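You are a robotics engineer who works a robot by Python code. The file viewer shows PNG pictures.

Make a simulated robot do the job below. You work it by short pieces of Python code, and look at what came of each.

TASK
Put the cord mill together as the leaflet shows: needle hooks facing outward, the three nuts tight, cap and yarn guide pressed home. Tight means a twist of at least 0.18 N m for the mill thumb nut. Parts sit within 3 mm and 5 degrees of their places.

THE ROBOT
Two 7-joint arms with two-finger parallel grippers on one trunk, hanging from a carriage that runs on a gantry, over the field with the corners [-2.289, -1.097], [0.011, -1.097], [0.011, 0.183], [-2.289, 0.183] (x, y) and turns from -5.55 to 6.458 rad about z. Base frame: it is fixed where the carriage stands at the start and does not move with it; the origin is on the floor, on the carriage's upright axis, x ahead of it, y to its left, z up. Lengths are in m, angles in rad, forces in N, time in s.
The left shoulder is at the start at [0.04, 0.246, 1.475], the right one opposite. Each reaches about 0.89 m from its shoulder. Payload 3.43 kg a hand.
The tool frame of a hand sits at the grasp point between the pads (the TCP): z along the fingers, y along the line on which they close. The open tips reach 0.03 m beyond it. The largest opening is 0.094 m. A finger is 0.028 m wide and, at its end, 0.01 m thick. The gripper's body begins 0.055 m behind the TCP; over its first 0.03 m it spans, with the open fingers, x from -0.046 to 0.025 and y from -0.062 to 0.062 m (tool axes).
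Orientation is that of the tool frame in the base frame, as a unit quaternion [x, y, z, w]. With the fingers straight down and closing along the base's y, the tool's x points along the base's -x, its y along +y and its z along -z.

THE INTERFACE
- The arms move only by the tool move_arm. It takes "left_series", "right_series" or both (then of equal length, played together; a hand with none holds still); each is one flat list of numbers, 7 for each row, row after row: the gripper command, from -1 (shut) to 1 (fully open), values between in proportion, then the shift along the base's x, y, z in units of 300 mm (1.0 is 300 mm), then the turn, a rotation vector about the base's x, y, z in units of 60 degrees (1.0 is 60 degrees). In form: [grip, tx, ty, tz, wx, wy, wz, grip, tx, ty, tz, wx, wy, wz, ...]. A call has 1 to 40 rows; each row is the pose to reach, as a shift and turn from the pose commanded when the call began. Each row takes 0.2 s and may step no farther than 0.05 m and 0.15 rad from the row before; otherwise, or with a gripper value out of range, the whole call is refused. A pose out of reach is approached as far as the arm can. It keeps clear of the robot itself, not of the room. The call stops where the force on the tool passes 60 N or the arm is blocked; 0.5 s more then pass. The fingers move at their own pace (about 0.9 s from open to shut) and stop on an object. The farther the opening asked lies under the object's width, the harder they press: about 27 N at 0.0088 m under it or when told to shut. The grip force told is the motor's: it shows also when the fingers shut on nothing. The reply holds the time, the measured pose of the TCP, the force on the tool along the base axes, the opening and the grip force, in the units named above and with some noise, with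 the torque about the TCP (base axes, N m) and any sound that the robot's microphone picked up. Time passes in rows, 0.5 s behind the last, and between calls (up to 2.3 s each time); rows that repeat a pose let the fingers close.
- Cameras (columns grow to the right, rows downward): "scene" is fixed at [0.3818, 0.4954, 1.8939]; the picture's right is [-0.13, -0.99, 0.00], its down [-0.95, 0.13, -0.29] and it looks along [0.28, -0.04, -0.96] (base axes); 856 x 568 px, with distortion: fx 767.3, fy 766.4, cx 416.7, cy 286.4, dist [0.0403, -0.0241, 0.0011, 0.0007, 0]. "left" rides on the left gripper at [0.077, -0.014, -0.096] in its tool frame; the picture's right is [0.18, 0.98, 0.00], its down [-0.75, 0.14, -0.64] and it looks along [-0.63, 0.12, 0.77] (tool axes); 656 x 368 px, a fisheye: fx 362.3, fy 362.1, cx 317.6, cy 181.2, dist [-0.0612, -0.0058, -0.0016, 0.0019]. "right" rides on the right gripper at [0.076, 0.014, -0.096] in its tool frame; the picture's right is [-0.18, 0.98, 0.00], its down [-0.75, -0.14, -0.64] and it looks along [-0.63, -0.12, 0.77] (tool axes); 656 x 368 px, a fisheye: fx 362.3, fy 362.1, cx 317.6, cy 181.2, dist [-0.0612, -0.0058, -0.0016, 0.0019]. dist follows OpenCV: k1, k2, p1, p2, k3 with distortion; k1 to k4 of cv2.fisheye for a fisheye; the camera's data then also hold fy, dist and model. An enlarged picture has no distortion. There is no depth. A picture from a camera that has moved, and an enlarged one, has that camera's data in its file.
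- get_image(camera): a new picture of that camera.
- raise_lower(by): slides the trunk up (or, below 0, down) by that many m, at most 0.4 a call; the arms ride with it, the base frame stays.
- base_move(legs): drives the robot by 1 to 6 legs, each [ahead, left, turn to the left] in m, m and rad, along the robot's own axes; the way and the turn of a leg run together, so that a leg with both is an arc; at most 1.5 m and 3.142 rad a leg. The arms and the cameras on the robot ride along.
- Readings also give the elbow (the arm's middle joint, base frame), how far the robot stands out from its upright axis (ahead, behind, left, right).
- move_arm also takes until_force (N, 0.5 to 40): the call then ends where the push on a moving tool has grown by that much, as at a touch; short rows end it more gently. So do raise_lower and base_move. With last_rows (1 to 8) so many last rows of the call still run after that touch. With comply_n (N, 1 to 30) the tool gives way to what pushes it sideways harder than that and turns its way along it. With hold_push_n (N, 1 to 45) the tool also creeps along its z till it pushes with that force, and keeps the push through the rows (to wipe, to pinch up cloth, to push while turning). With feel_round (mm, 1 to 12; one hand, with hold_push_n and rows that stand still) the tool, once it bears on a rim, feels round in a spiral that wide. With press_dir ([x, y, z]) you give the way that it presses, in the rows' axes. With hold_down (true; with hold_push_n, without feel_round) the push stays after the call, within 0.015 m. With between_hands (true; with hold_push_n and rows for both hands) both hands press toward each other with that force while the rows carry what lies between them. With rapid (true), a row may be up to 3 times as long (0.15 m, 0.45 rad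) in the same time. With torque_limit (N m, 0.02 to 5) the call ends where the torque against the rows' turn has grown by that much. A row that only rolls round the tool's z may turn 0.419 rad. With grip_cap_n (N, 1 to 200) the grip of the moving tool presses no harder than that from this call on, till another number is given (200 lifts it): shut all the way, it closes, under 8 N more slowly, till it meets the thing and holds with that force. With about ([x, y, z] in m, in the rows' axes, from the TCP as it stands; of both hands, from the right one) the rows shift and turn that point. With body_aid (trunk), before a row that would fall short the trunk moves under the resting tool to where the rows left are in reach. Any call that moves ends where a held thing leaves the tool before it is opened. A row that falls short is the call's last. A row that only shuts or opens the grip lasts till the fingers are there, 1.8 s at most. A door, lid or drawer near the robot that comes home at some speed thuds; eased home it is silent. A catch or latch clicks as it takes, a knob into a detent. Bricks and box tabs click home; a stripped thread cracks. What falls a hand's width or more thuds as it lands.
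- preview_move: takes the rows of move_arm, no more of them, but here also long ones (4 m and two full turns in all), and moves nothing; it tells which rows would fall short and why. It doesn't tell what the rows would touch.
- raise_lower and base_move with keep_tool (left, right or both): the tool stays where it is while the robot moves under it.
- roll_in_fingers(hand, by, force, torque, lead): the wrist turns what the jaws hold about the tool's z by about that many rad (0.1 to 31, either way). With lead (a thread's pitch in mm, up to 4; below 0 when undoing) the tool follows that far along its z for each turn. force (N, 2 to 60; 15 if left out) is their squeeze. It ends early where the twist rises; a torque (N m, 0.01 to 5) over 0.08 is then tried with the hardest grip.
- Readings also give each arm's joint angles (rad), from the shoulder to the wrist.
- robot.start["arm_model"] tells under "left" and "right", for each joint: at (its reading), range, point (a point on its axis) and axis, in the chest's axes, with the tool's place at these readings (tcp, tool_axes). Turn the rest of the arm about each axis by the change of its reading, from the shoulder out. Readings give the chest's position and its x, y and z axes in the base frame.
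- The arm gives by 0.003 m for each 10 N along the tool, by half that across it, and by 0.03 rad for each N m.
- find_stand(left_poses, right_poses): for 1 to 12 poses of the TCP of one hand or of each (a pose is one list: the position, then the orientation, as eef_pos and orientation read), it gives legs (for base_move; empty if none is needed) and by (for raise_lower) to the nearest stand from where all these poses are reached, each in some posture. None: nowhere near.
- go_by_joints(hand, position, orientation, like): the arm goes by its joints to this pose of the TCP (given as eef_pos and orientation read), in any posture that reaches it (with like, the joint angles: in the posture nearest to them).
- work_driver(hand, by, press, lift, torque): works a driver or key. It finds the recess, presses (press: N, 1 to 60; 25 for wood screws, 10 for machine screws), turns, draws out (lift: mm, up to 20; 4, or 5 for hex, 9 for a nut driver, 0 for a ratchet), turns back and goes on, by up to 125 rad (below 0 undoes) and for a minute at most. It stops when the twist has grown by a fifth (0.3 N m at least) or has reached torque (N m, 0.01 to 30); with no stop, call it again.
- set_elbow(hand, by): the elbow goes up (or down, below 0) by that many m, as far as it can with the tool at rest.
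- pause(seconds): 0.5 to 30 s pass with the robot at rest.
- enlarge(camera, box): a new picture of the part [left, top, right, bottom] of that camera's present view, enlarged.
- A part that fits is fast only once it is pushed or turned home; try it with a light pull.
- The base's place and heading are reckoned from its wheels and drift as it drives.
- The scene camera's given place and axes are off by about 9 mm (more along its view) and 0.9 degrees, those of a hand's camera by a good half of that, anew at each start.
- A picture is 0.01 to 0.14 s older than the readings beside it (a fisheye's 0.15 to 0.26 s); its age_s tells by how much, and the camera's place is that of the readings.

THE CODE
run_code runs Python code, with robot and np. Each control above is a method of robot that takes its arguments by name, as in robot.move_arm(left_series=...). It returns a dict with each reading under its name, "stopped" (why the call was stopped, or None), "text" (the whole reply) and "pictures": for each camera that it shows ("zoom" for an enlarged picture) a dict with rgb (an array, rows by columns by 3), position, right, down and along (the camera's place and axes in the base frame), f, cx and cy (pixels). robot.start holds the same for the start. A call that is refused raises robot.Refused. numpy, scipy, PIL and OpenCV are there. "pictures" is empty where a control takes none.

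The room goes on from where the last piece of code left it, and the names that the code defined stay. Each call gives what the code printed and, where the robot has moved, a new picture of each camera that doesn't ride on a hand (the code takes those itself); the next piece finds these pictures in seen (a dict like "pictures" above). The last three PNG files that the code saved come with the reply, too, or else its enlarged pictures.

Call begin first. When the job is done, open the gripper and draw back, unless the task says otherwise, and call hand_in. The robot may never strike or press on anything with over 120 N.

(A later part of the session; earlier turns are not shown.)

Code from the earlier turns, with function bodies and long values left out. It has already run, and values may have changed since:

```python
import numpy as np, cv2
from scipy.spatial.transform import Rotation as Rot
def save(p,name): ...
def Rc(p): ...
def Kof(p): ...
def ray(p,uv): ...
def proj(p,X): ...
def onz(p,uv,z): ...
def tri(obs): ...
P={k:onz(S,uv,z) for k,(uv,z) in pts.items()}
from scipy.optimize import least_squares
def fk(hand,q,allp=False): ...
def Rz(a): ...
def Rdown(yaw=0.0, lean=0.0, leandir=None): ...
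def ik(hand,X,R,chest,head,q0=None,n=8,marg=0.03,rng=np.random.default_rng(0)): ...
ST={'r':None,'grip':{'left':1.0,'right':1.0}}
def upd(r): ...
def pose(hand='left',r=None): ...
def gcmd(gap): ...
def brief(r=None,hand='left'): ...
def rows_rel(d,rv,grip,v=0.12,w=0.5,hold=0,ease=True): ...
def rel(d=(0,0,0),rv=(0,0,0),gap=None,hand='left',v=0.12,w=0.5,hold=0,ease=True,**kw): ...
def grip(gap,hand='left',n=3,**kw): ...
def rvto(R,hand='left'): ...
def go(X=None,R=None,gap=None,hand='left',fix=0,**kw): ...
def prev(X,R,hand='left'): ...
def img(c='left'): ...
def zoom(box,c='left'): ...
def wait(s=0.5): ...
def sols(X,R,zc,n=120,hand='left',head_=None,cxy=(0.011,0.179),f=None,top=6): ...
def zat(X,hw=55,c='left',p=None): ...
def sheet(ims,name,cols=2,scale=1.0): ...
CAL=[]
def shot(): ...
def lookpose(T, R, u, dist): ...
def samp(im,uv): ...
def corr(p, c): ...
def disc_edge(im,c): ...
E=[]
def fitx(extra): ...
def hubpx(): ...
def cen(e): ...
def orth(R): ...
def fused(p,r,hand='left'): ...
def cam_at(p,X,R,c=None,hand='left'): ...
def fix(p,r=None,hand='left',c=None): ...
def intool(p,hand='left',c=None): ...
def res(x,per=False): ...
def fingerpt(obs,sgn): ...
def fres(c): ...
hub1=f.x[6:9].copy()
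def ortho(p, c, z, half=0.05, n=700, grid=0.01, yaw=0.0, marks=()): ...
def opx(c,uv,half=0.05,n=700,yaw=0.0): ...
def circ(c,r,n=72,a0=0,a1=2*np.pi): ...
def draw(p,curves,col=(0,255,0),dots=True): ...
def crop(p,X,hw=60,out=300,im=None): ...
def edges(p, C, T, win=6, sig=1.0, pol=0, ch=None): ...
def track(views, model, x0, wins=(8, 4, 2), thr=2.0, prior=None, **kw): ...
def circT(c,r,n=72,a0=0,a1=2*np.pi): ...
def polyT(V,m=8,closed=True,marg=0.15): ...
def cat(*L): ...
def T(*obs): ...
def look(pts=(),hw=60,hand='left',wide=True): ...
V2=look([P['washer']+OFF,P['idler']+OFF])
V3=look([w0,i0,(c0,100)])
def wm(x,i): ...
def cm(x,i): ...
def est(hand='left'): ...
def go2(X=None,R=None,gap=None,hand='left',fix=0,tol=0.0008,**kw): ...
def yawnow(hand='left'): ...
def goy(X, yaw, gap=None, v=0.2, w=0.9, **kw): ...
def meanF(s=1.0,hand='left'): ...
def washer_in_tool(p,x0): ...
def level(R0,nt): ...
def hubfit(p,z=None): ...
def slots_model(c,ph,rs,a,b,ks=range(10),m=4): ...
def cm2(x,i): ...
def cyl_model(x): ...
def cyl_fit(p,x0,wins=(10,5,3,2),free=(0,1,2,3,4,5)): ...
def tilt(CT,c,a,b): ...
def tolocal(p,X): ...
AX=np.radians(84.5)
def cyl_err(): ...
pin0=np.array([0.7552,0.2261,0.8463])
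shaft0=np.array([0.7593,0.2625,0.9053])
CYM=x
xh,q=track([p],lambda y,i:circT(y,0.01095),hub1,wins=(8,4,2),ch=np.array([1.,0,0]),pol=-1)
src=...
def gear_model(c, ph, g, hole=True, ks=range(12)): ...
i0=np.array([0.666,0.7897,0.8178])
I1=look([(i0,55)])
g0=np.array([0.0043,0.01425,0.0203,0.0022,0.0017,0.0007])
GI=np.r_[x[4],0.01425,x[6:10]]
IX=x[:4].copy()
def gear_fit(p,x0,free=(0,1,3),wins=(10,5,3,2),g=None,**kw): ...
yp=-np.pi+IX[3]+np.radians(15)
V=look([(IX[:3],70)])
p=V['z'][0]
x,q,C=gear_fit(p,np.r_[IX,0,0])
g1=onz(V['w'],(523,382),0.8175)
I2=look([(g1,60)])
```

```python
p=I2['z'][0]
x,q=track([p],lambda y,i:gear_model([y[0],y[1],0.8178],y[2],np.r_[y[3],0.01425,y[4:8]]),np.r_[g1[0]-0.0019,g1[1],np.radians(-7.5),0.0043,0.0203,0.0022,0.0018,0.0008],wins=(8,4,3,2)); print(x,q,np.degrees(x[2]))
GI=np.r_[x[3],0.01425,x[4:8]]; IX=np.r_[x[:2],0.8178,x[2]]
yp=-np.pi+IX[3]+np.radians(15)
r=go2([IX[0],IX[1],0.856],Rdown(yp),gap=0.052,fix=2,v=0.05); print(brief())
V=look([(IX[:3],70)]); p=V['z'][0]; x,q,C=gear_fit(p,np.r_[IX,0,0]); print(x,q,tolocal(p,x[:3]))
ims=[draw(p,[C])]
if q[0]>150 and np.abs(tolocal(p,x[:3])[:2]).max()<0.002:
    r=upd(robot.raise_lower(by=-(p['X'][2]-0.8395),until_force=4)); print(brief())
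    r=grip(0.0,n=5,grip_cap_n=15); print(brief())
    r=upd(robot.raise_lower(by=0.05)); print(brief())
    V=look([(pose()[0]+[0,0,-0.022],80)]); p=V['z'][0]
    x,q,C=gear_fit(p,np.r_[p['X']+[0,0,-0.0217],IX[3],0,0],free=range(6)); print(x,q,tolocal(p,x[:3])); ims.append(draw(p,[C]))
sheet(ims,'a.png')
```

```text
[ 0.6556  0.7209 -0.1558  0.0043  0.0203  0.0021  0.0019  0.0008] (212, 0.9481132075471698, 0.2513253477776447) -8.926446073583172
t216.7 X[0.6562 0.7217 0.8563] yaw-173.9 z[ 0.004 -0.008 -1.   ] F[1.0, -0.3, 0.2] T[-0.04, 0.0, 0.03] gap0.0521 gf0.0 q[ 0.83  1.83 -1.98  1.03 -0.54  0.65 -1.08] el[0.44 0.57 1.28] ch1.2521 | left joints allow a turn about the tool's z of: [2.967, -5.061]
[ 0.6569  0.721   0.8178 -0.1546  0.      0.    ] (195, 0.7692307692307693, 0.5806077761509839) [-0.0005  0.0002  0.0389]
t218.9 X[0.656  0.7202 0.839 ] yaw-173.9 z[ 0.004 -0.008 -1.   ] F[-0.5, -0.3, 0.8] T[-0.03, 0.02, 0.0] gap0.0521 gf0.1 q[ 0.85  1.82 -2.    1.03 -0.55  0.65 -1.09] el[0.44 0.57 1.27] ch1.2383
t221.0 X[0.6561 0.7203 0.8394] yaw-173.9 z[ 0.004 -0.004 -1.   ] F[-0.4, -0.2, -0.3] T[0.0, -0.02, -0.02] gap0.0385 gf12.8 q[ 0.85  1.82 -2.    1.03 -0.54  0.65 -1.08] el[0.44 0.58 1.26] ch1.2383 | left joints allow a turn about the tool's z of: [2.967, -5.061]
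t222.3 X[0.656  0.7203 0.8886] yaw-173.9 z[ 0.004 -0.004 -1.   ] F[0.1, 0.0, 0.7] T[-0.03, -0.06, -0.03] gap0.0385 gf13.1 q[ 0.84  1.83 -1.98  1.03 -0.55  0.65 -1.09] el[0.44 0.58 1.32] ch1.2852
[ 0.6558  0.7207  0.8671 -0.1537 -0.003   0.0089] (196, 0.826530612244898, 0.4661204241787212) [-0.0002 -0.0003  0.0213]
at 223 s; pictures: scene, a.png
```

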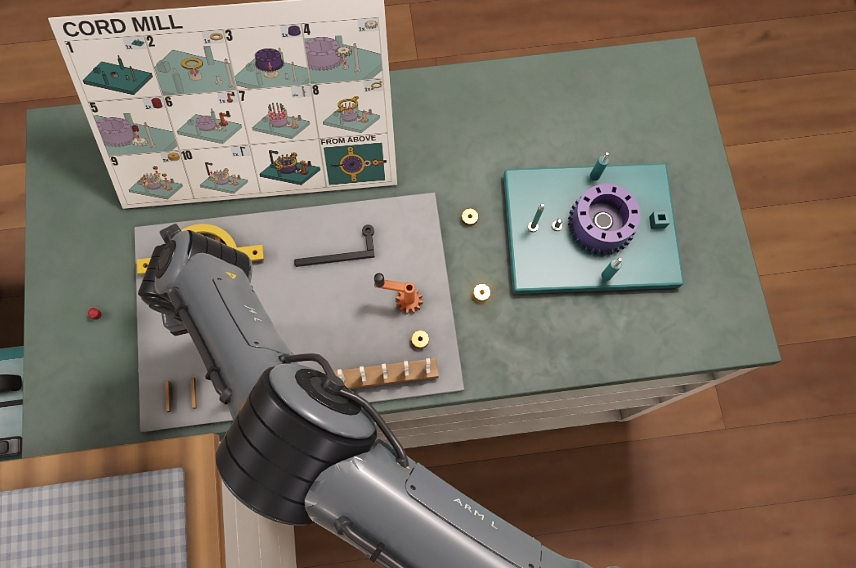

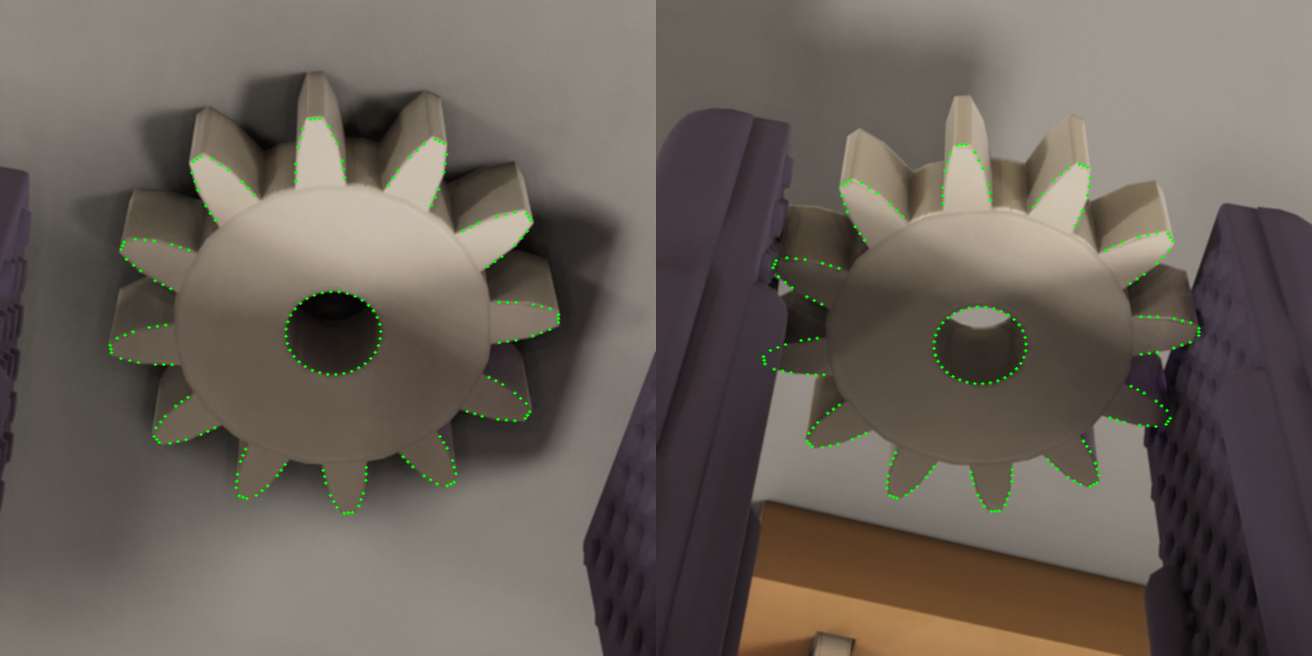

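```python
idl_t=tolocal(p,x[:3]); idl_a=x[3]-np.arctan2(p['R'][1,0],p['R'][0,0]); print(np.degrees(idl_a))
r=upd(robot.raise_lower(by=0.075)); print(brief())
yl=AX-np.pi
r=go2([0.70,0.45,0.965],Rdown((yp+yl)/2),v=0.15); print(brief())
r=go2([pin0[0],pin0[1]+0.001,0.962],Rdown(yl),v=0.15); print(brief())
r=go2([pin0[0],pin0[1],0.94],Rdown(yl),v=0.05,fix=1); print(brief())
V=look([(pin0,45),(pose()[0]+[0,0,-0.0213],80)]); p=V['z'][0]
xp,q=track([p],lambda y,i:circT([y[0],y[1],pin0[2]],y[2],36),np.r_[pin0[:2],0.0029],wins=(12,6,3)); print(xp,q)
sheet([V['w'],draw(p,[circ([xp[0],xp[1],pin0[2]],xp[2],36),circ([xp[0],xp[1],0.827],0.008,36)])],'a.png')
```

```text
-14.887915165487428
t224.2 X[0.6562 0.7206 0.9637] yaw-174.0 z[ 0.004 -0.004 -1.   ] F[-0.4, -0.7, -0.7] T[-0.01, 0.03, -0.01] gap0.0385 gf13.4 q[ 0.84  1.82 -1.99  1.03 -0.54  0.65 -1.08] el[0.44 0.58 1.39] ch1.3607
t226.6 X[0.6983 0.4484 0.9661] yaw-134.7 z[ 0.002  0.001 -1.   ] F[-0.1, 0.0, -0.5] T[-0.02, 0.0, 0.04] gap0.0385 gf13.2 q[ 0.96  1.7  -1.5   1.47 -1.04  0.13 -0.14] el[0.47 0.55 1.37] ch1.3607 | left joints allow a turn about the tool's z of: [2.793, -3.142]
t228.7 X[0.7563 0.2269 0.9619] yaw-95.6 z[ 0.003 -0.    -1.   ] F[0.0, -0.6, -0.3] T[0.03, 0.03, -0.03] gap0.0385 gf13.5 q[ 1.14  1.17 -1.38  1.12 -1.32 -0.06  0.67] el[0.54 0.4  1.3 ] ch1.3639 | left joints allow a turn about the tool's z of: [3.84, -2.443]
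t230.2 X[0.7543 0.2257 0.9391] yaw-95.3 z[-0.002  0.009 -1.   ] F[0.3, 0.1, 0.4] T[-0.01, 0.02, 0.0] gap0.0385 gf13.1 q[ 1.11  1.14 -1.38  1.08 -1.28 -0.06  0.66] el[0.54 0.39 1.29] ch1.3639 | left joints allow a turn about the tool's z of: [3.84, -2.443]
[0.7549 0.2257 0.0024] (36, 1.0, 0.2251950467166906)
at 231 s; pictures: scene, a.png
```

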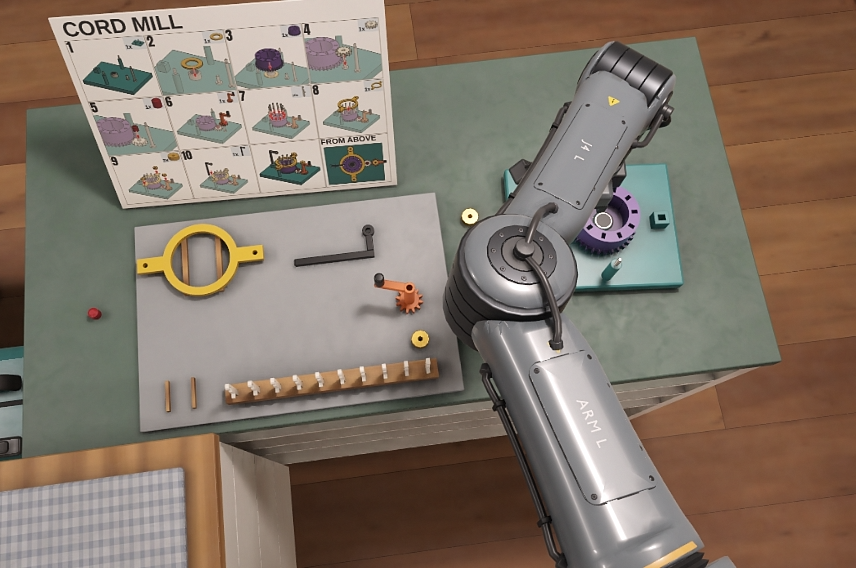

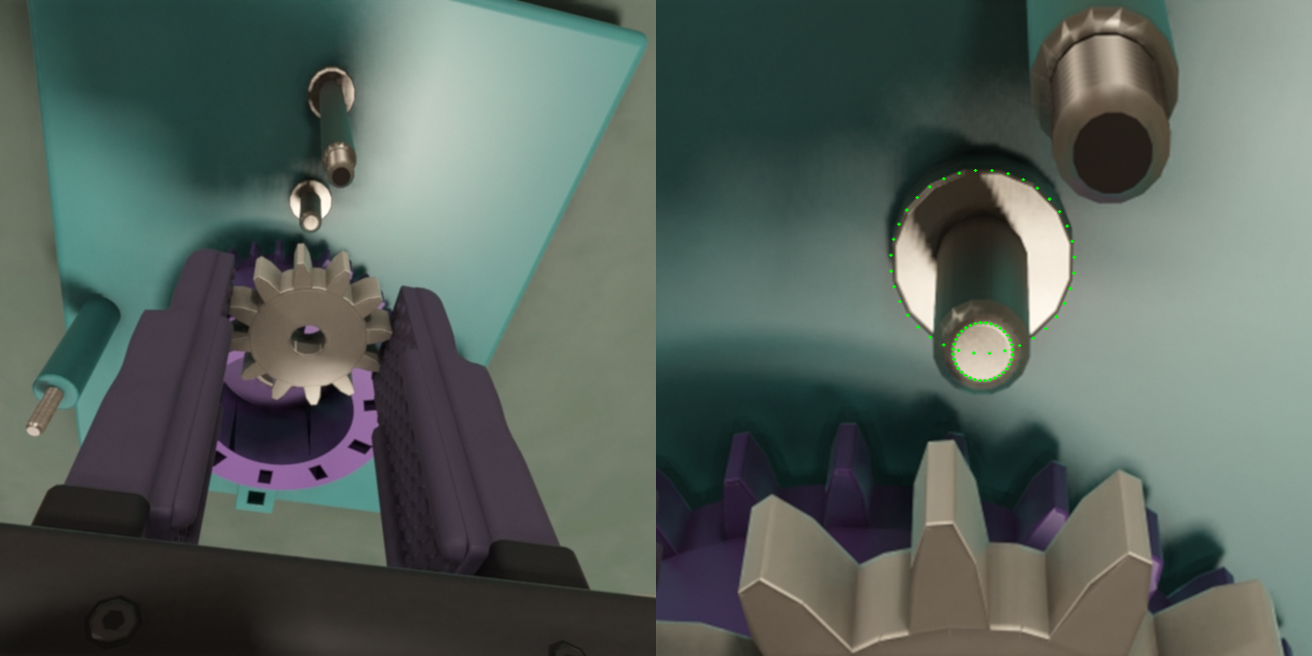

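```python
src = r'''
def servo(errf,tol=0.0004,n=8,gain=0.8):
    for i in range(n):
        e=errf()
        if np.linalg.norm(e)<tol: return True
        r=rel([e[0]*gain,e[1]*gain,0],hold=1)
        if r['stopped']: print(r['stopped']); return False
    return False
def topfit(p,X,r,wins=(12,6,3),**kw):
    x,q=track([p],lambda y,i:circT([y[0],y[1],X[2]],r,36),np.array(X[:2]),wins=wins,**kw); return np.r_[x,X[2]],q
'''
open('h13.py','w').write(src); exec(src)
r=rel(rv=Rot.from_matrix(Rdown(yl)@est()[1].T).as_rotvec()*0.7,hold=1)
def e_idl():
    V=look([(pin0,45)],wide=False); p=V['z'][0]; t,q=topfit(p,pin0,0.0024)
    b=p['X']+p['R']@(idl_t+[0,0,0.01]); e=(t-b)[:2]; print('err',e*1000,q,b,p['R'][:,2]); return e
ok=servo(e_idl)
r=upd(robot.raise_lower(by=-0.028)); print(brief())
r=upd(robot.raise_lower(by=-0.058,until_force=3)); print(brief())
print(meanF(),est()[0])
V=look([(pose()[0]+[0,0,-0.0213],80)]); sheet([V['w'],V['z'][0]],'a.png')
```

```text
err [ 0.8064 -0.2423] (36, 1.0, 0.2297351110318647) [0.7544 0.226  0.9083] [-0.0043 -0.0035 -1.    ]
err [ 0.7569 -0.3222] (36, 1.0, 0.24280174020866335) [0.7544 0.226  0.9083] [-0.0042 -0.0035 -1.    ]
err [-0.2642  0.3024] (36, 1.0, 0.24466215181377896) [0.7551 0.2257 0.9076] [-0.0036 -0.002  -1.    ]
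err [-0.2626  0.2377] (36, 1.0, 0.24238786174216098) [0.7551 0.2258 0.9075] [-0.0037 -0.002  -1.    ]
t235.7 X[0.7543 0.2259 0.9115] yaw-95.3 z[-0.004 -0.004 -1.   ] F[-0.4, -1.1, -0.4] T[0.04, -0.02, 0.0] gap0.0385 gf13.1 q[ 1.15  1.15 -1.45  1.09 -1.26 -0.02  0.68] el[0.55 0.39 1.27] ch1.3322
t238.5 X[0.7559 0.2277 0.8797] yaw-95.3 z[-0.004 -0.004 -1.   ] F[-1.0, -0.8, -0.6] T[-0.03, 0.03, 0.01] gap0.0385 gf13.0 q[ 1.14  1.15 -1.44  1.09 -1.26 -0.03  0.67] el[0.54 0.39 1.23] ch1.2992 STOP:the force on the tool changed by as much as was asked; the commanded pose is now the measured one | stopped: the force on the tool changed by as much as was asked; the commanded pose is now the measured one
(array([ 0.2,  0.6, -0.5]), array([ 0.  ,  0.  , -0.02])) [0.7556 0.2266 0.8799]
at 240 s; pictures: scene, a.png
```

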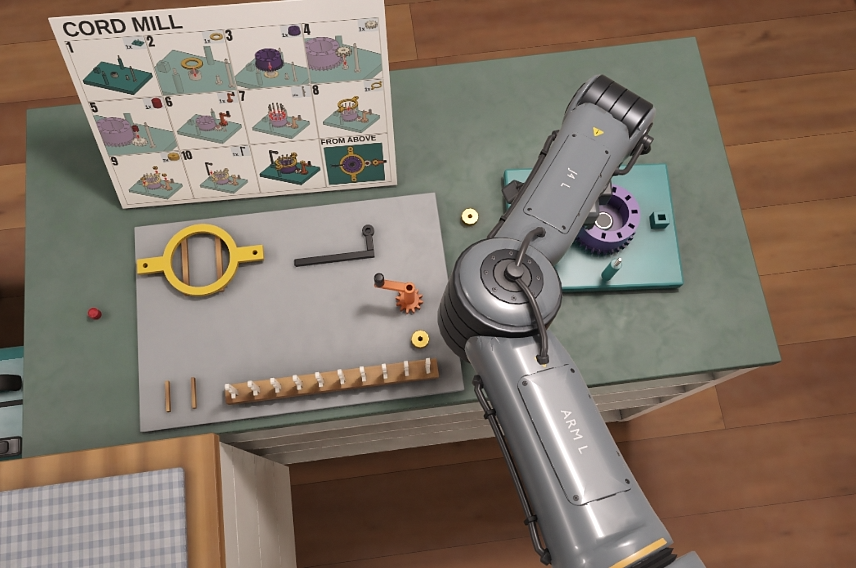

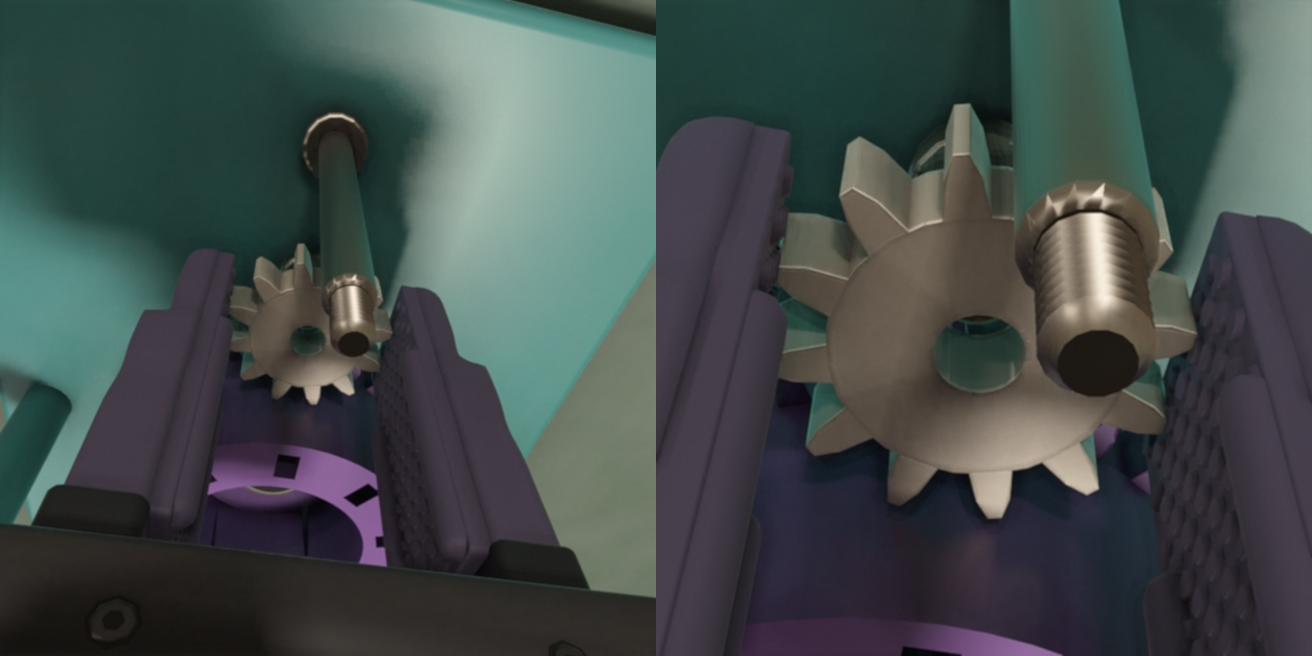

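```python
col0=np.array([0.7594,0.2622,0.827])
V=look([(pose()[0]+[0,0,-0.028],28),(col0,35),(shaft0,40)],wide=False); p=V['z'][0]
c,q=topfit(V['z'][1],col0,0.0078,wins=(15,8,4)); print('collar',c,q)
xs,q=track([V['z'][2]],lambda y,i:circT([y[0],y[1],shaft0[2]],y[2],36),np.r_[shaft0[:2],0.0019],wins=(30,15,6,3)); print('shaft top',xs,q)
b=p['X']+p['R']@(idl_t+[0,0,0.01]); t=p['X']+p['R']@idl_t; print('gear bottom',b)
sheet([draw(p,[circ(b,0.0043),circ(t,0.0043)]),p,draw(V['z'][1],[circ(c,0.0078)]),draw(V['z'][2],[circ([*xs[:2],shaft0[2]],xs[2])])],'a.png')
```

```text
collar [0.7584 0.2618 0.827 ] (21, 0.47619047619047616, 1.3748324585883656)
shaft top [0.7593 0.2621 0.0016] (15, 0.6666666666666666, 0.3482203332824453)
gear bottom [0.7551 0.2263 0.8485]
at 241 s; pictures: scene, a.png
```

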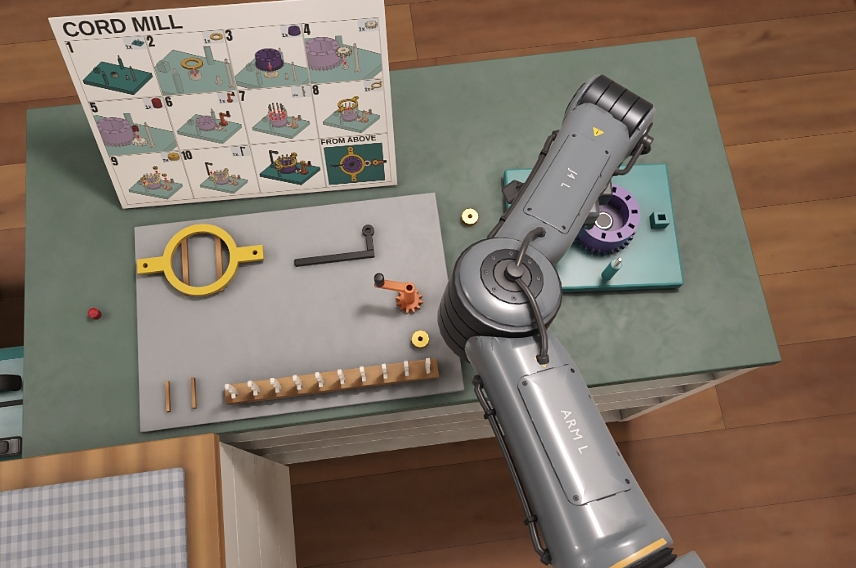

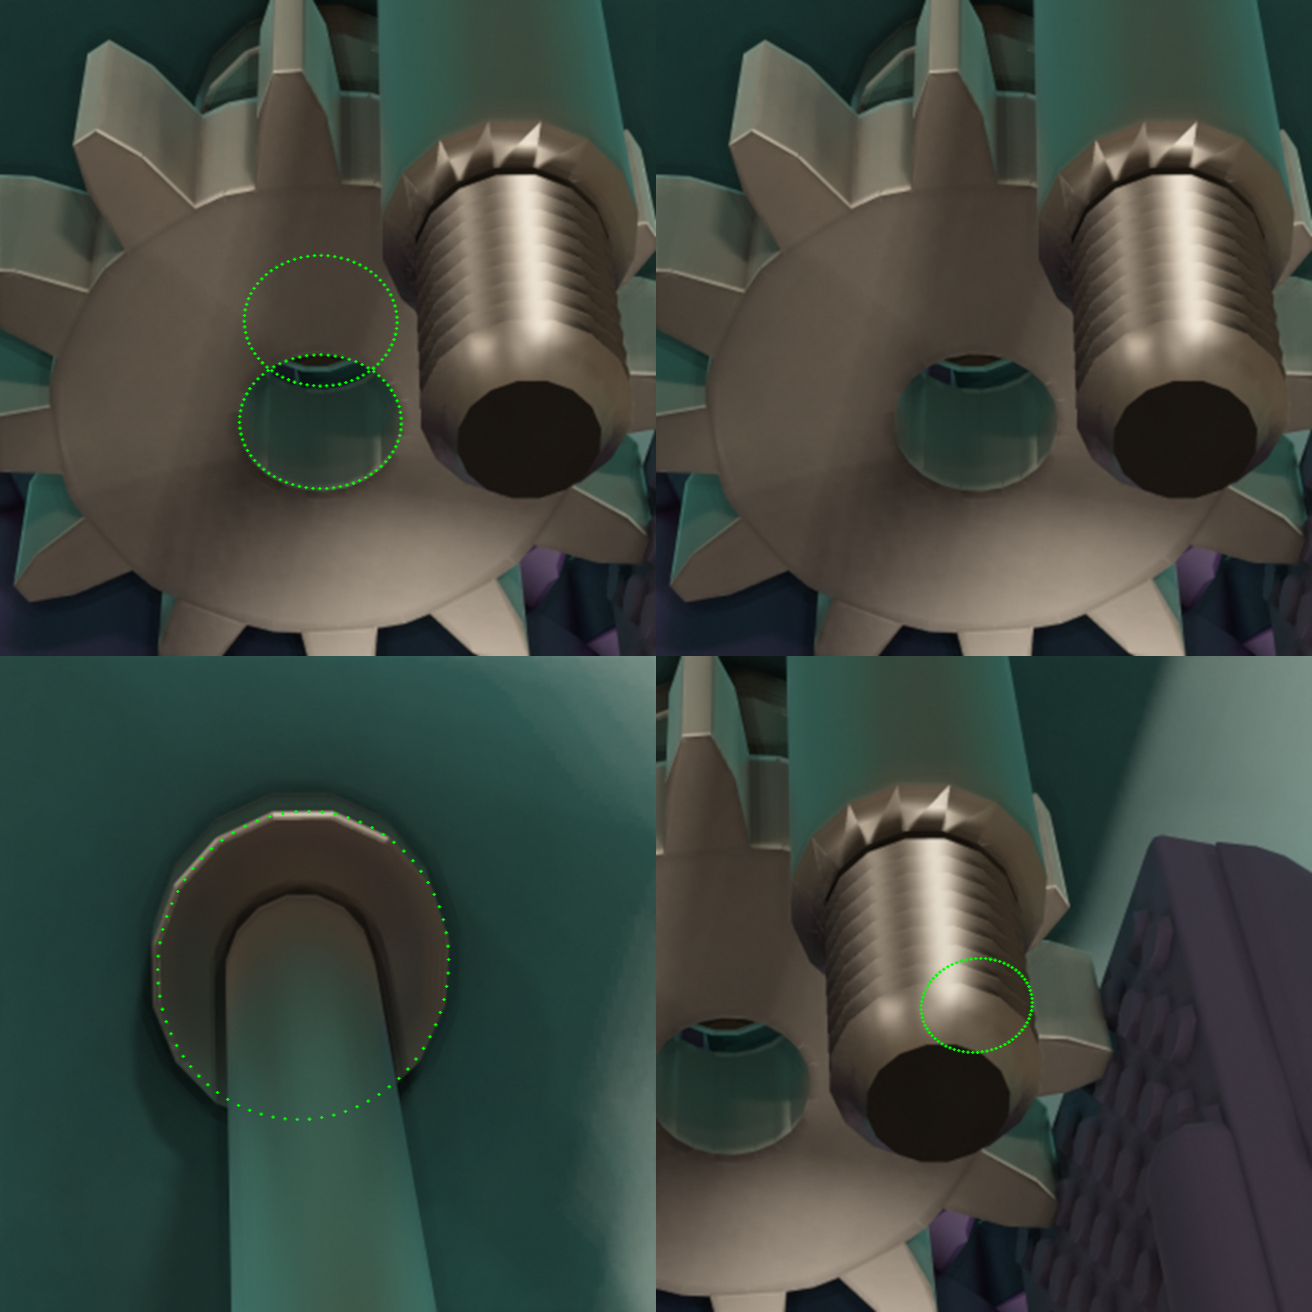

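```python
W=[fix(c['wide'],c['r']) for c in CAL]; HZ=[fix(c['hub'],c['r']) for c in CAL]
# re-centre each view on the hub disc
for w,h,e in zip(W,HZ,E):
    Wd=onz(h,e,hub1[2]); g=least_squares(lambda y:np.hypot(Wd[:,0]-y[0],Wd[:,1]-y[1])-y[2],[*hub1[:2],0.011]).x
    w['position']=w['position']+np.r_[hub1[:2]-g[:2],0]
postF=np.array([0.8278,0.1531,0.8975]); postN=np.r_[2*hub1[:2]-postF[:2],0.8975]
feats={'shaft':shaft0,'pin':pin0,'postF':postF,'postN':postN}
for j,(k,X) in enumerate(feats.items()):
    ims=[]
    for w in W:
        im=crop(w,X,hw=24,out=144); cv2.drawMarker(im,(72,72),(0,255,0),cv2.MARKER_CROSS,7,1); ims.append(im)
    feats[k]=ims
sheet(sum([feats[k]+[feats[k][0]*0] for k in feats],[]),'a.png',cols=8)
```

```text
at 241 s; pictures: a.png
```

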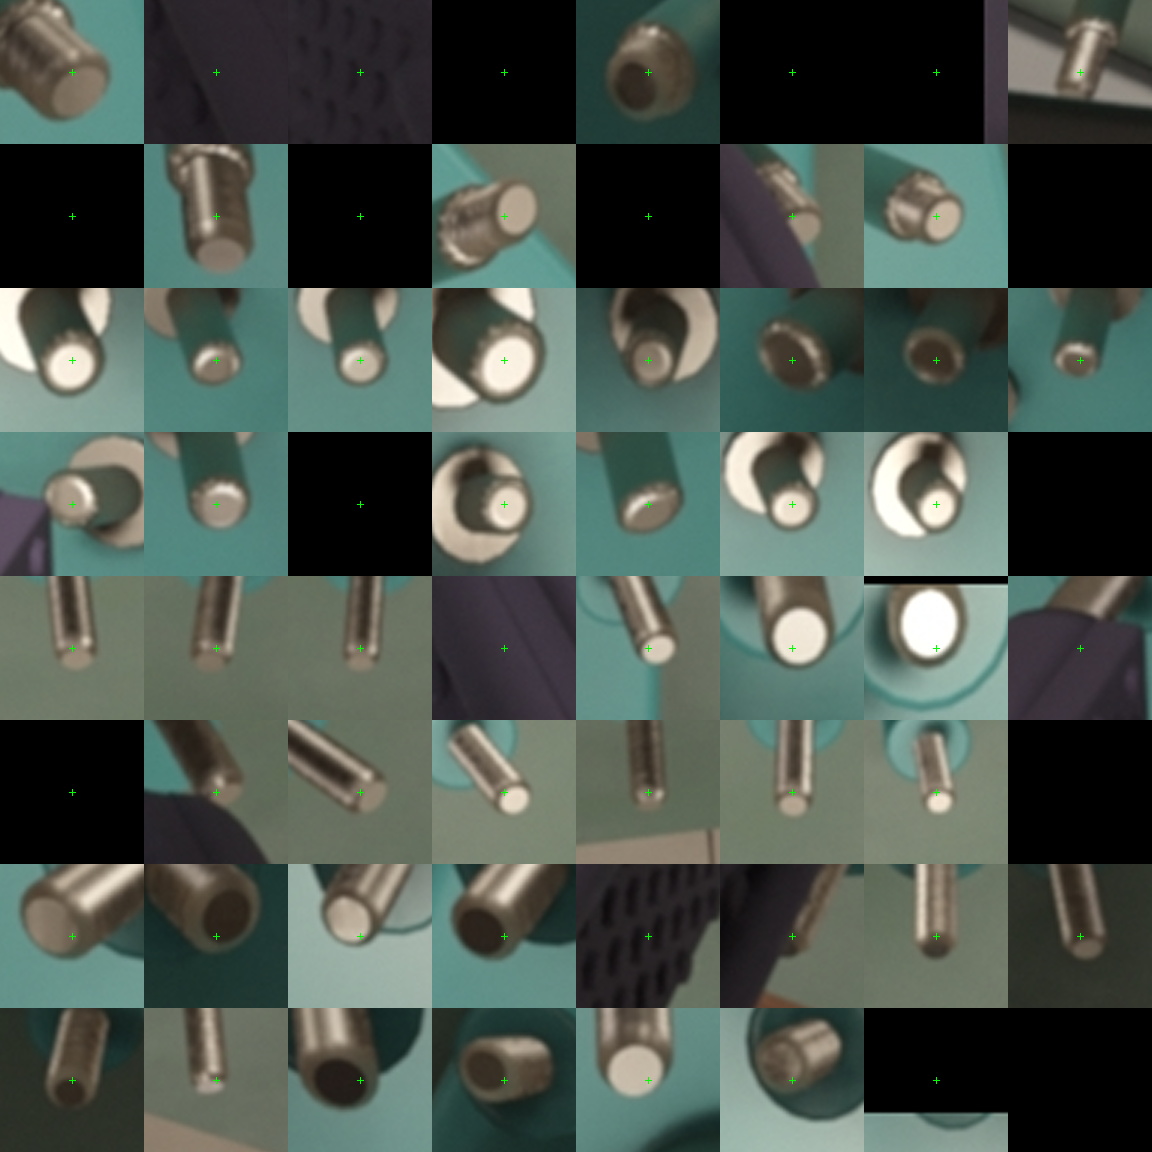

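```python
picks={'shaft':(shaft0,{0:(79,92),4:(55,85),9:(76,111),11:(84,65),13:(84,81),14:(80,75)}),
'pin':(pin0,{0:(72,78),1:(71,77),2:(72,76),3:(74,76),4:(74,74),5:(72,68),6:(70,69),7:(68,73),8:(70,64),9:(75,73),11:(75,74),12:(74,79),13:(72,76),14:(72,76)}),
'postF':(postF,{0:(75,83),1:(66,85),2:(72,84),4:(81,73),5:(79,61),6:(66,48),10:(84,75),11:(81,80),13:(72,85),14:(75,83)}),
'postN':(postN,{0:(49,61),1:(82,49),2:(63,55),3:(48,67),7:(78,83),8:(69,84),9:(64,76),10:(53,74),11:(54,63),12:(60,63)})}
M={}
for k,(X,d) in picks.items():
    M[k],e=tri([(W[i],proj(W[i],X)+(np.array(uv)-72)/3) for i,uv in d.items()]); v=M[k]-hub1
    print(k,M[k],e,'r',np.hypot(*v[:2]),'az',np.degrees(np.arctan2(v[1],v[0])))
p=V['z'][0]
pe=onz(p,(320,366),M['pin'][2]); print('pin flat far edge',pe,'-> centre',pe+0.0024*np.array([np.cos(AX),np.sin(AX),0]),'gear bottom',b)
st=onz(V['z'][2],(938-656,1103-656),M['shaft'][2]); print('shaft top now',st,'-> pin',st+M['pin']-M['shaft'])
```

```text
shaft [0.7586 0.2621 0.9095] [0.6, 0.4, 0.2, 0.1, 0.3, 0.2] r 0.10200325228137536 az 84.92994493405438
pin [0.7557 0.226  0.8468] [0.3, 0.1, 0.1, 0.3, 0.2, 0.2, 0.2, 0.2, 0.6, 0.1, 0.1, 0.3, 0.1, 0.2] r 0.06580487610410828 az 84.7057040208593
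postF [0.8291 0.153  0.8986] [0.4, 0.3, 0.3, 0.4, 0.4, 0.6, 0.2, 0.1, 0.3, 0.4] r 0.07982838554849012 az -5.386161361780049
postN [0.6698 0.1678 0.8981] [0.4, 0.4, 0.2, 0.3, 0.6, 0.6, 0.6, 0.2, 0.2, 0.6] r 0.0801211853790246 az 174.74475983130733
pin flat far edge [0.7554 0.2223 0.8468] -> centre [0.7557 0.2246 0.8468] gear bottom [0.7551 0.2263 0.8485]
shaft top now [0.758  0.2615 0.9095] -> pin [0.7551 0.2254 0.8468]
at 241 s; pictures: none, as the robot has not moved
```

```python
AX=np.radians(84.7); pin0=M['pin']; shaft0=M['shaft']
r=grip(0.0,n=2,grip_cap_n=25)
r=rel([0.0003,-0.0012,0],hold=1); print(brief())
V=look([(pose()[0]+[0,0,-0.028],28)],wide=False); im0=V['z'][0]
r=upd(robot.move_arm(left_series=[-1,0,0,0,0,0,0]*10,hold_push_n=5,feel_round=3)); print(brief())
print(est()[0])
V=look([(pose()[0]+[0,0,-0.0213],80)]); sheet([im0,V['z'][0]],'a.png')
```

```text
t241.7 X[0.7552 0.2262 0.8787] yaw-95.3 z[-0.007 -0.001 -1.   ] F[-0.7, 0.8, 0.8] T[0.05, 0.05, 0.02] gap0.0387 gf26.2 q[ 1.15  1.14 -1.44  1.08 -1.26 -0.03  0.67] el[0.55 0.39 1.23] ch1.2991 | left joints allow a turn about the tool's z of: [3.84, -2.443]
t248.4 X[0.7552 0.2265 0.8588] yaw-95.3 z[ 0.002 -0.011 -1.   ] F[0.3, 0.3, 0.4] T[0.03, 0.0, 0.01] gap0.0387 gf25.9 q[ 1.1   1.13 -1.44  1.07 -1.21 -0.02  0.66] el[0.55 0.39 1.23] ch1.299 STOP:stopped in row 10 (left hand): it sank and bears again, or is held from two sides; the commanded pose is now the measured one | left joints allow a turn about the tool's z of: [4.014, -2.443] / the left tool went since the first touch: [-0.0008, 0.001, -0.0195] / stopped in row 10 (left hand): it sank and bears again, or is held from two sides; the commanded pose is now the measured one
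[0.7556 0.2263 0.8588]
at 249 s; pictures: scene, a.png
```

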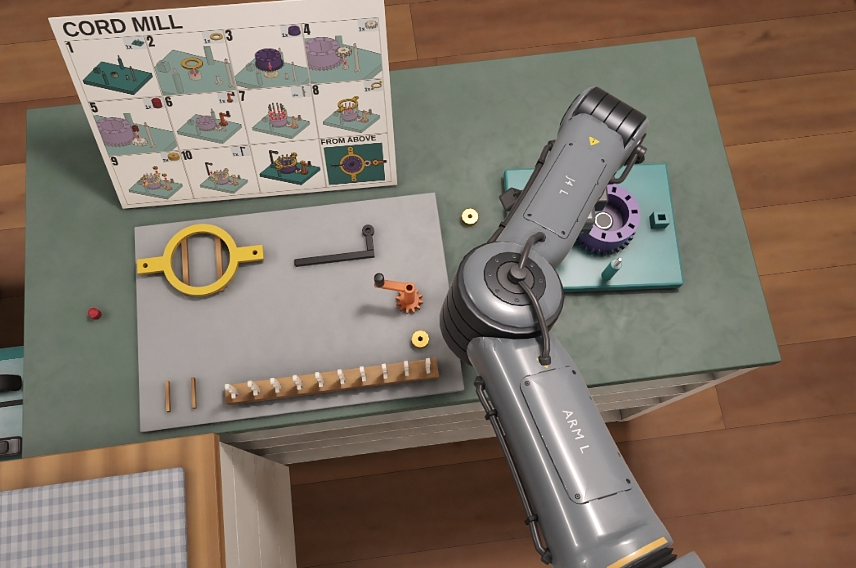

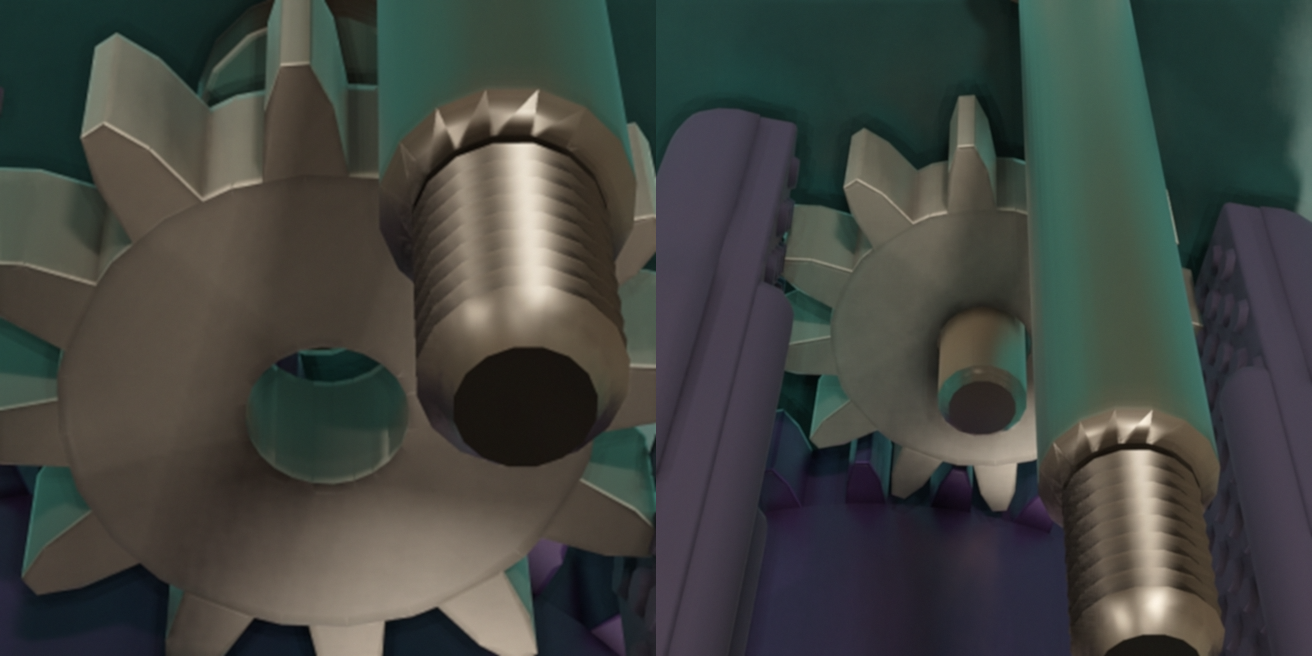

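```python
r=grip(0.048,n=3,grip_cap_n=200); print(brief())
r=upd(robot.raise_lower(by=0.10)); print(brief())
V=look([(pin0-[0,0,0.01],60)]); p=V['z'][0]
x,q,C=gear_fit(p,np.r_[pin0[:2],0.837,AX+np.radians(15),0,0],free=range(6),hole=False); print(x,q,np.degrees(x[3]-AX))
ims=[draw(p,[C])]
cap0=P['cap']+np.array([-0.017,-0.009,0.012]); print(cap0)
r=go2([0.68,0.45,0.98],Rdown(-0.6),gap=0.06,v=0.2); print(brief())
r=go2([0.63,0.72,0.98],Rdown(0.5),v=0.2); print(brief())
r=upd(robot.raise_lower(by=-0.12,keep_tool='left')); print(brief())
Rl=Rdown(0.6,0.45,0.85); print(prev([0.65,0.85,0.94],Rl))
r=go2([0.65,0.85,0.94],Rl,v=0.1); print(brief())
K1=look([(cap0,40)]); sheet(ims+[K1['w'],K1['z'][0]],'a.png')
```

```text
t249.8 X[0.7552 0.2265 0.8588] yaw-95.3 z[ 0.002 -0.011 -1.   ] F[0.3, 0.3, -0.5] T[-0.01, -0.02, -0.01] gap0.0485 gf0.1 q[ 1.1   1.13 -1.44  1.07 -1.21 -0.02  0.66] el[0.55 0.39 1.23] ch1.2991 | left joints allow a turn about the tool's z of: [4.014, -2.443]
t251.6 X[0.7562 0.227  0.9459] yaw-95.3 z[ 0.005 -0.012 -1.   ] F[-0.5, 1.1, 0.1] T[0.01, 0.02, 0.02] gap0.0485 gf0.0 q[ 1.11  1.14 -1.44  1.08 -1.22 -0.03  0.67] el[0.54 0.39 1.31] ch1.3821 STOP:the arm was blocked (arm near the robot's body); the commanded pose is now the measured one | stops so far: 1 / stopped: the arm was blocked (arm near the robot's body); the commanded pose is now the measured one
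[ 0.7554  0.2252  0.8342  1.7383 -0.0622 -0.1298] (70, 0.6571428571428571, 0.6439149358633222) 14.89893358983087
[0.7085 0.9175 0.812 ]
t254.8 X[0.6813 0.4499 0.9777] yaw-34.1 z[ 0.002  0.001 -1.   ] F[0.0, -0.4, 0.6] T[-0.01, 0.04, 0.02] gap0.0596 gf0.0 q[ 0.84  1.75 -1.45  1.56 -0.96  0.12  1.67] el[0.46 0.55 1.4 ] ch1.378 | left joints allow a turn about the tool's z of: [4.712, -1.396] / stops so far: 1
t257.5 X[0.6284 0.7241 0.9811] yaw28.5 z[-0.002 -0.007 -1.   ] F[0.8, 0.5, -0.5] T[0.02, 0.01, -0.02] gap0.0596 gf0.0 q[ 1.05  1.91 -2.07  1.11 -0.68  0.55  2.33] el[0.41 0.6  1.41] ch1.3817 | left joints allow a turn about the tool's z of: [6.283, -1.396] / stops so far: 1
t258.2 X[0.6282 0.7237 0.9808] yaw28.5 z[-0.003 -0.003 -1.   ] F[-1.1, -0.3, 0.2] T[0.02, -0.01, 0.0] gap0.0596 gf0.1 q[ 1.05  1.91 -2.07  1.11 -0.68  0.55  2.33] el[0.41 0.6  1.41] ch1.3817 STOP:the arm was blocked (arm near the robot's body); the commanded pose is now the measured one | stops so far: 2 / stopped: the arm was blocked (arm near the robot's body); the commanded pose is now the measured one
every row is in reach
t260.1 X[0.65   0.8485 0.9408] yaw35.6 z[ 0.29   0.324 -0.901] F[-0.5, -0.2, -0.3] T[0.0, -0.01, 0.04] gap0.0596 gf0.0 q[ 1.76  2.   -2.57  0.81 -0.52  0.16  2.14] el[0.38 0.61 1.33] ch1.38 | left joints allow a turn about the tool's z of: [5.061, -3.142] / stops so far: 2
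at 261 s; pictures: scene, a.png
```

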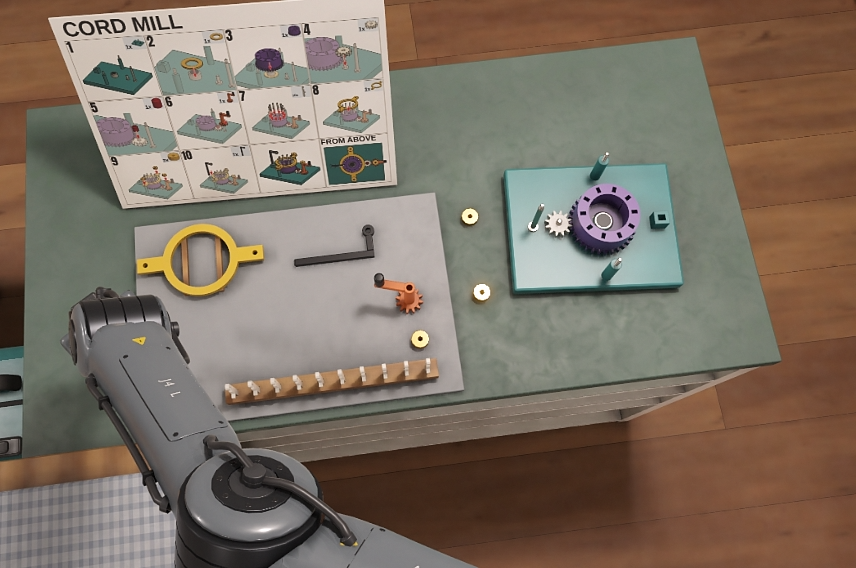

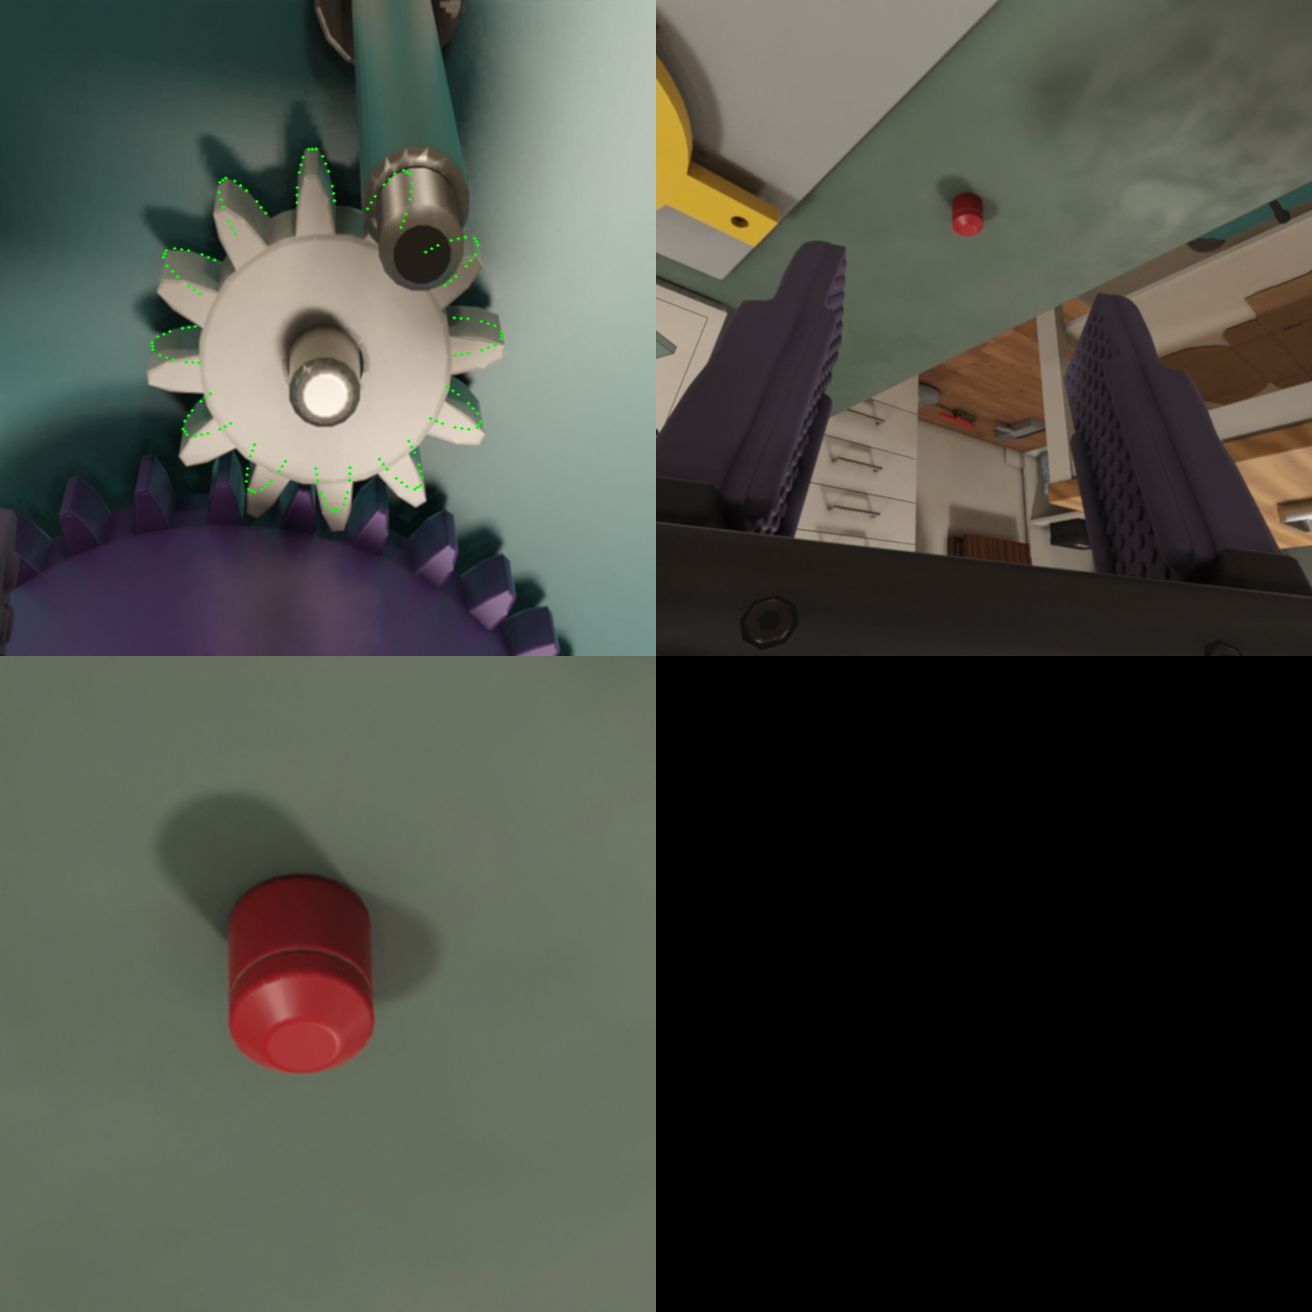

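```python
print(ST['r']['text'])
pt=onz(p,(325,395),pin0[2]); print('pin top',pt)
x,q=track([p],lambda y,i:circT([pt[0],pt[1],y[0]],0.01425),[0.837],wins=(8,4,2)); print('gear top z',x,q)
for z in (0.835,0.837,0.839): print(z,onz(p,(325,358),z))
save(img('right'),'a.png')
```

```text
clock: 260.6
left_eef_pos: [0.6495, 0.8488, 0.9409]
left_orientation: [-0.287, 0.932, 0.115, 0.191]
left_force: [-0.2, 0.2, 0.1]
left_mean force: [-0.34, -0.25, 0.01]
left_wrist_torque: [-0.02, 0.0, 0.0]
left_finger_gap: 0.0596
left_gripper_force: 0.0
left_joint angles: [1.758, 2.004, -2.569, 0.81, -0.515, 0.154, 2.143]
left_elbow: [0.3757, 0.6121, 1.3311]
right_eef_pos: [0.3482, -0.1378, 1.0092]
right_orientation: [0.409, 0.912, 0.0, 0.0]
right_force: [-0.1, -0.2, 0.4]
right_mean force: [-0.32, 0.16, -0.53]
right_wrist_torque: [0.0, 0.01, 0.01]
right_finger_gap: 0.0939
right_gripper_force: 0.1
right_joint angles: [0.375, -0.202, -0.616, 1.564, 0.145, -1.988, 0.51]
right_elbow: [0.0138, -0.0624, 1.0802]
trunk travel left (down, up): [-0.614, 0.167]
robot x, y, heading: [0.01, 0.1809, -0.842]
stands out: [0.514, 0.158, 0.951, 0.314]
chest position: [0.0107, 0.1793, 1.38]
chest axes: [[0.6652, -0.7466, 0.0], [0.7466, 0.6652, 0.0], [0.0, 0.0, 1.0]]
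stops so far: 2
pin top [0.7556 0.2239 0.8468]
gear top z [0.8388] (44, 0.7045454545454546, 0.701888300276541)
0.835 [0.7557 0.2235 0.835 ]
0.837 [0.7556 0.2242 0.837 ]
0.839 [0.7555 0.225  0.839 ]
at 261 s; pictures: a.png
```

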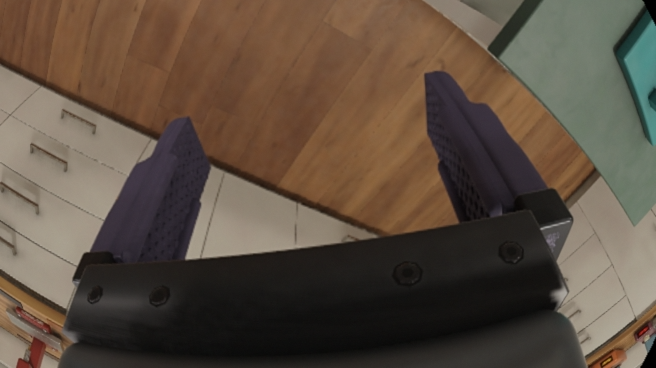

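```python
r=go([0.29,-0.25,1.01],None,hand='right',v=0.12); print(brief(hand='right'))
S0=robot.start['pictures']['scene']; S1=img('scene')
def shift(a,b,box):
    A=cv2.cvtColor(a['rgb'][box[1]:box[3],box[0]:box[2]],cv2.COLOR_RGB2GRAY).astype(np.float32); B=cv2.cvtColor(b['rgb'][box[1]:box[3],box[0]:box[2]],cv2.COLOR_RGB2GRAY).astype(np.float32)
    w=np.eye(2,3,dtype=np.float32); cc,w=cv2.findTransformECC(A,B,w,cv2.MOTION_TRANSLATION,(3,100,1e-6)); return w[:,2],round(cc,3)
BOXES={'cFL':(494,160,520,185),'cNL':(502,280,528,303),'cNR':(668,275,694,298),'cFR':(655,155,680,178),'sock':(645,205,675,234),'nut2':(468,279,496,306),'nut3':(456,203,484,230),'leaf':(370,165,405,195)}
for k,b in BOXES.items(): print(k,shift(S0,S1,b))
```

```text
t261.8 X[ 0.3149 -0.2029  1.0099] yaw-48.3 z[ 0.001  0.002 -1.   ] F[0.7, 0.2, -0.4] T[0.0, 0.0, 0.02] gap0.0939 gf0.0 q[ 0.37 -0.14 -0.47  1.61  0.12 -2.    0.38] el[-0.01 -0.08  1.08] ch1.38 | right hand out of reach, approached as far as the arm can: row 4 (row 4: the arm would meet the robot's body; short by 0.021 m and 0.0 rad) / right joints allow a turn about the tool's z of: [2.793, 0.0] / stops so far: 2
cFL (array([0.0314, 0.0107], dtype=float32), 0.999)
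cNL (array([ 0.0255, -0.075 ], dtype=float32), 0.998)
cNR (array([-0.0186, -0.0036], dtype=float32), 0.999)
cFR (array([-0.4672,  0.2253], dtype=float32), 0.822)
sock (array([ 0.0044, -0.0599], dtype=float32), 0.994)
nut2 (array([-0.0131, -0.0032], dtype=float32), 1.0)
nut3 (array([-0.0155, -0.018 ], dtype=float32), 1.0)
leaf (array([ 0.0167, -0.0191], dtype=float32), 1.0)
at 262 s; pictures: scene
```

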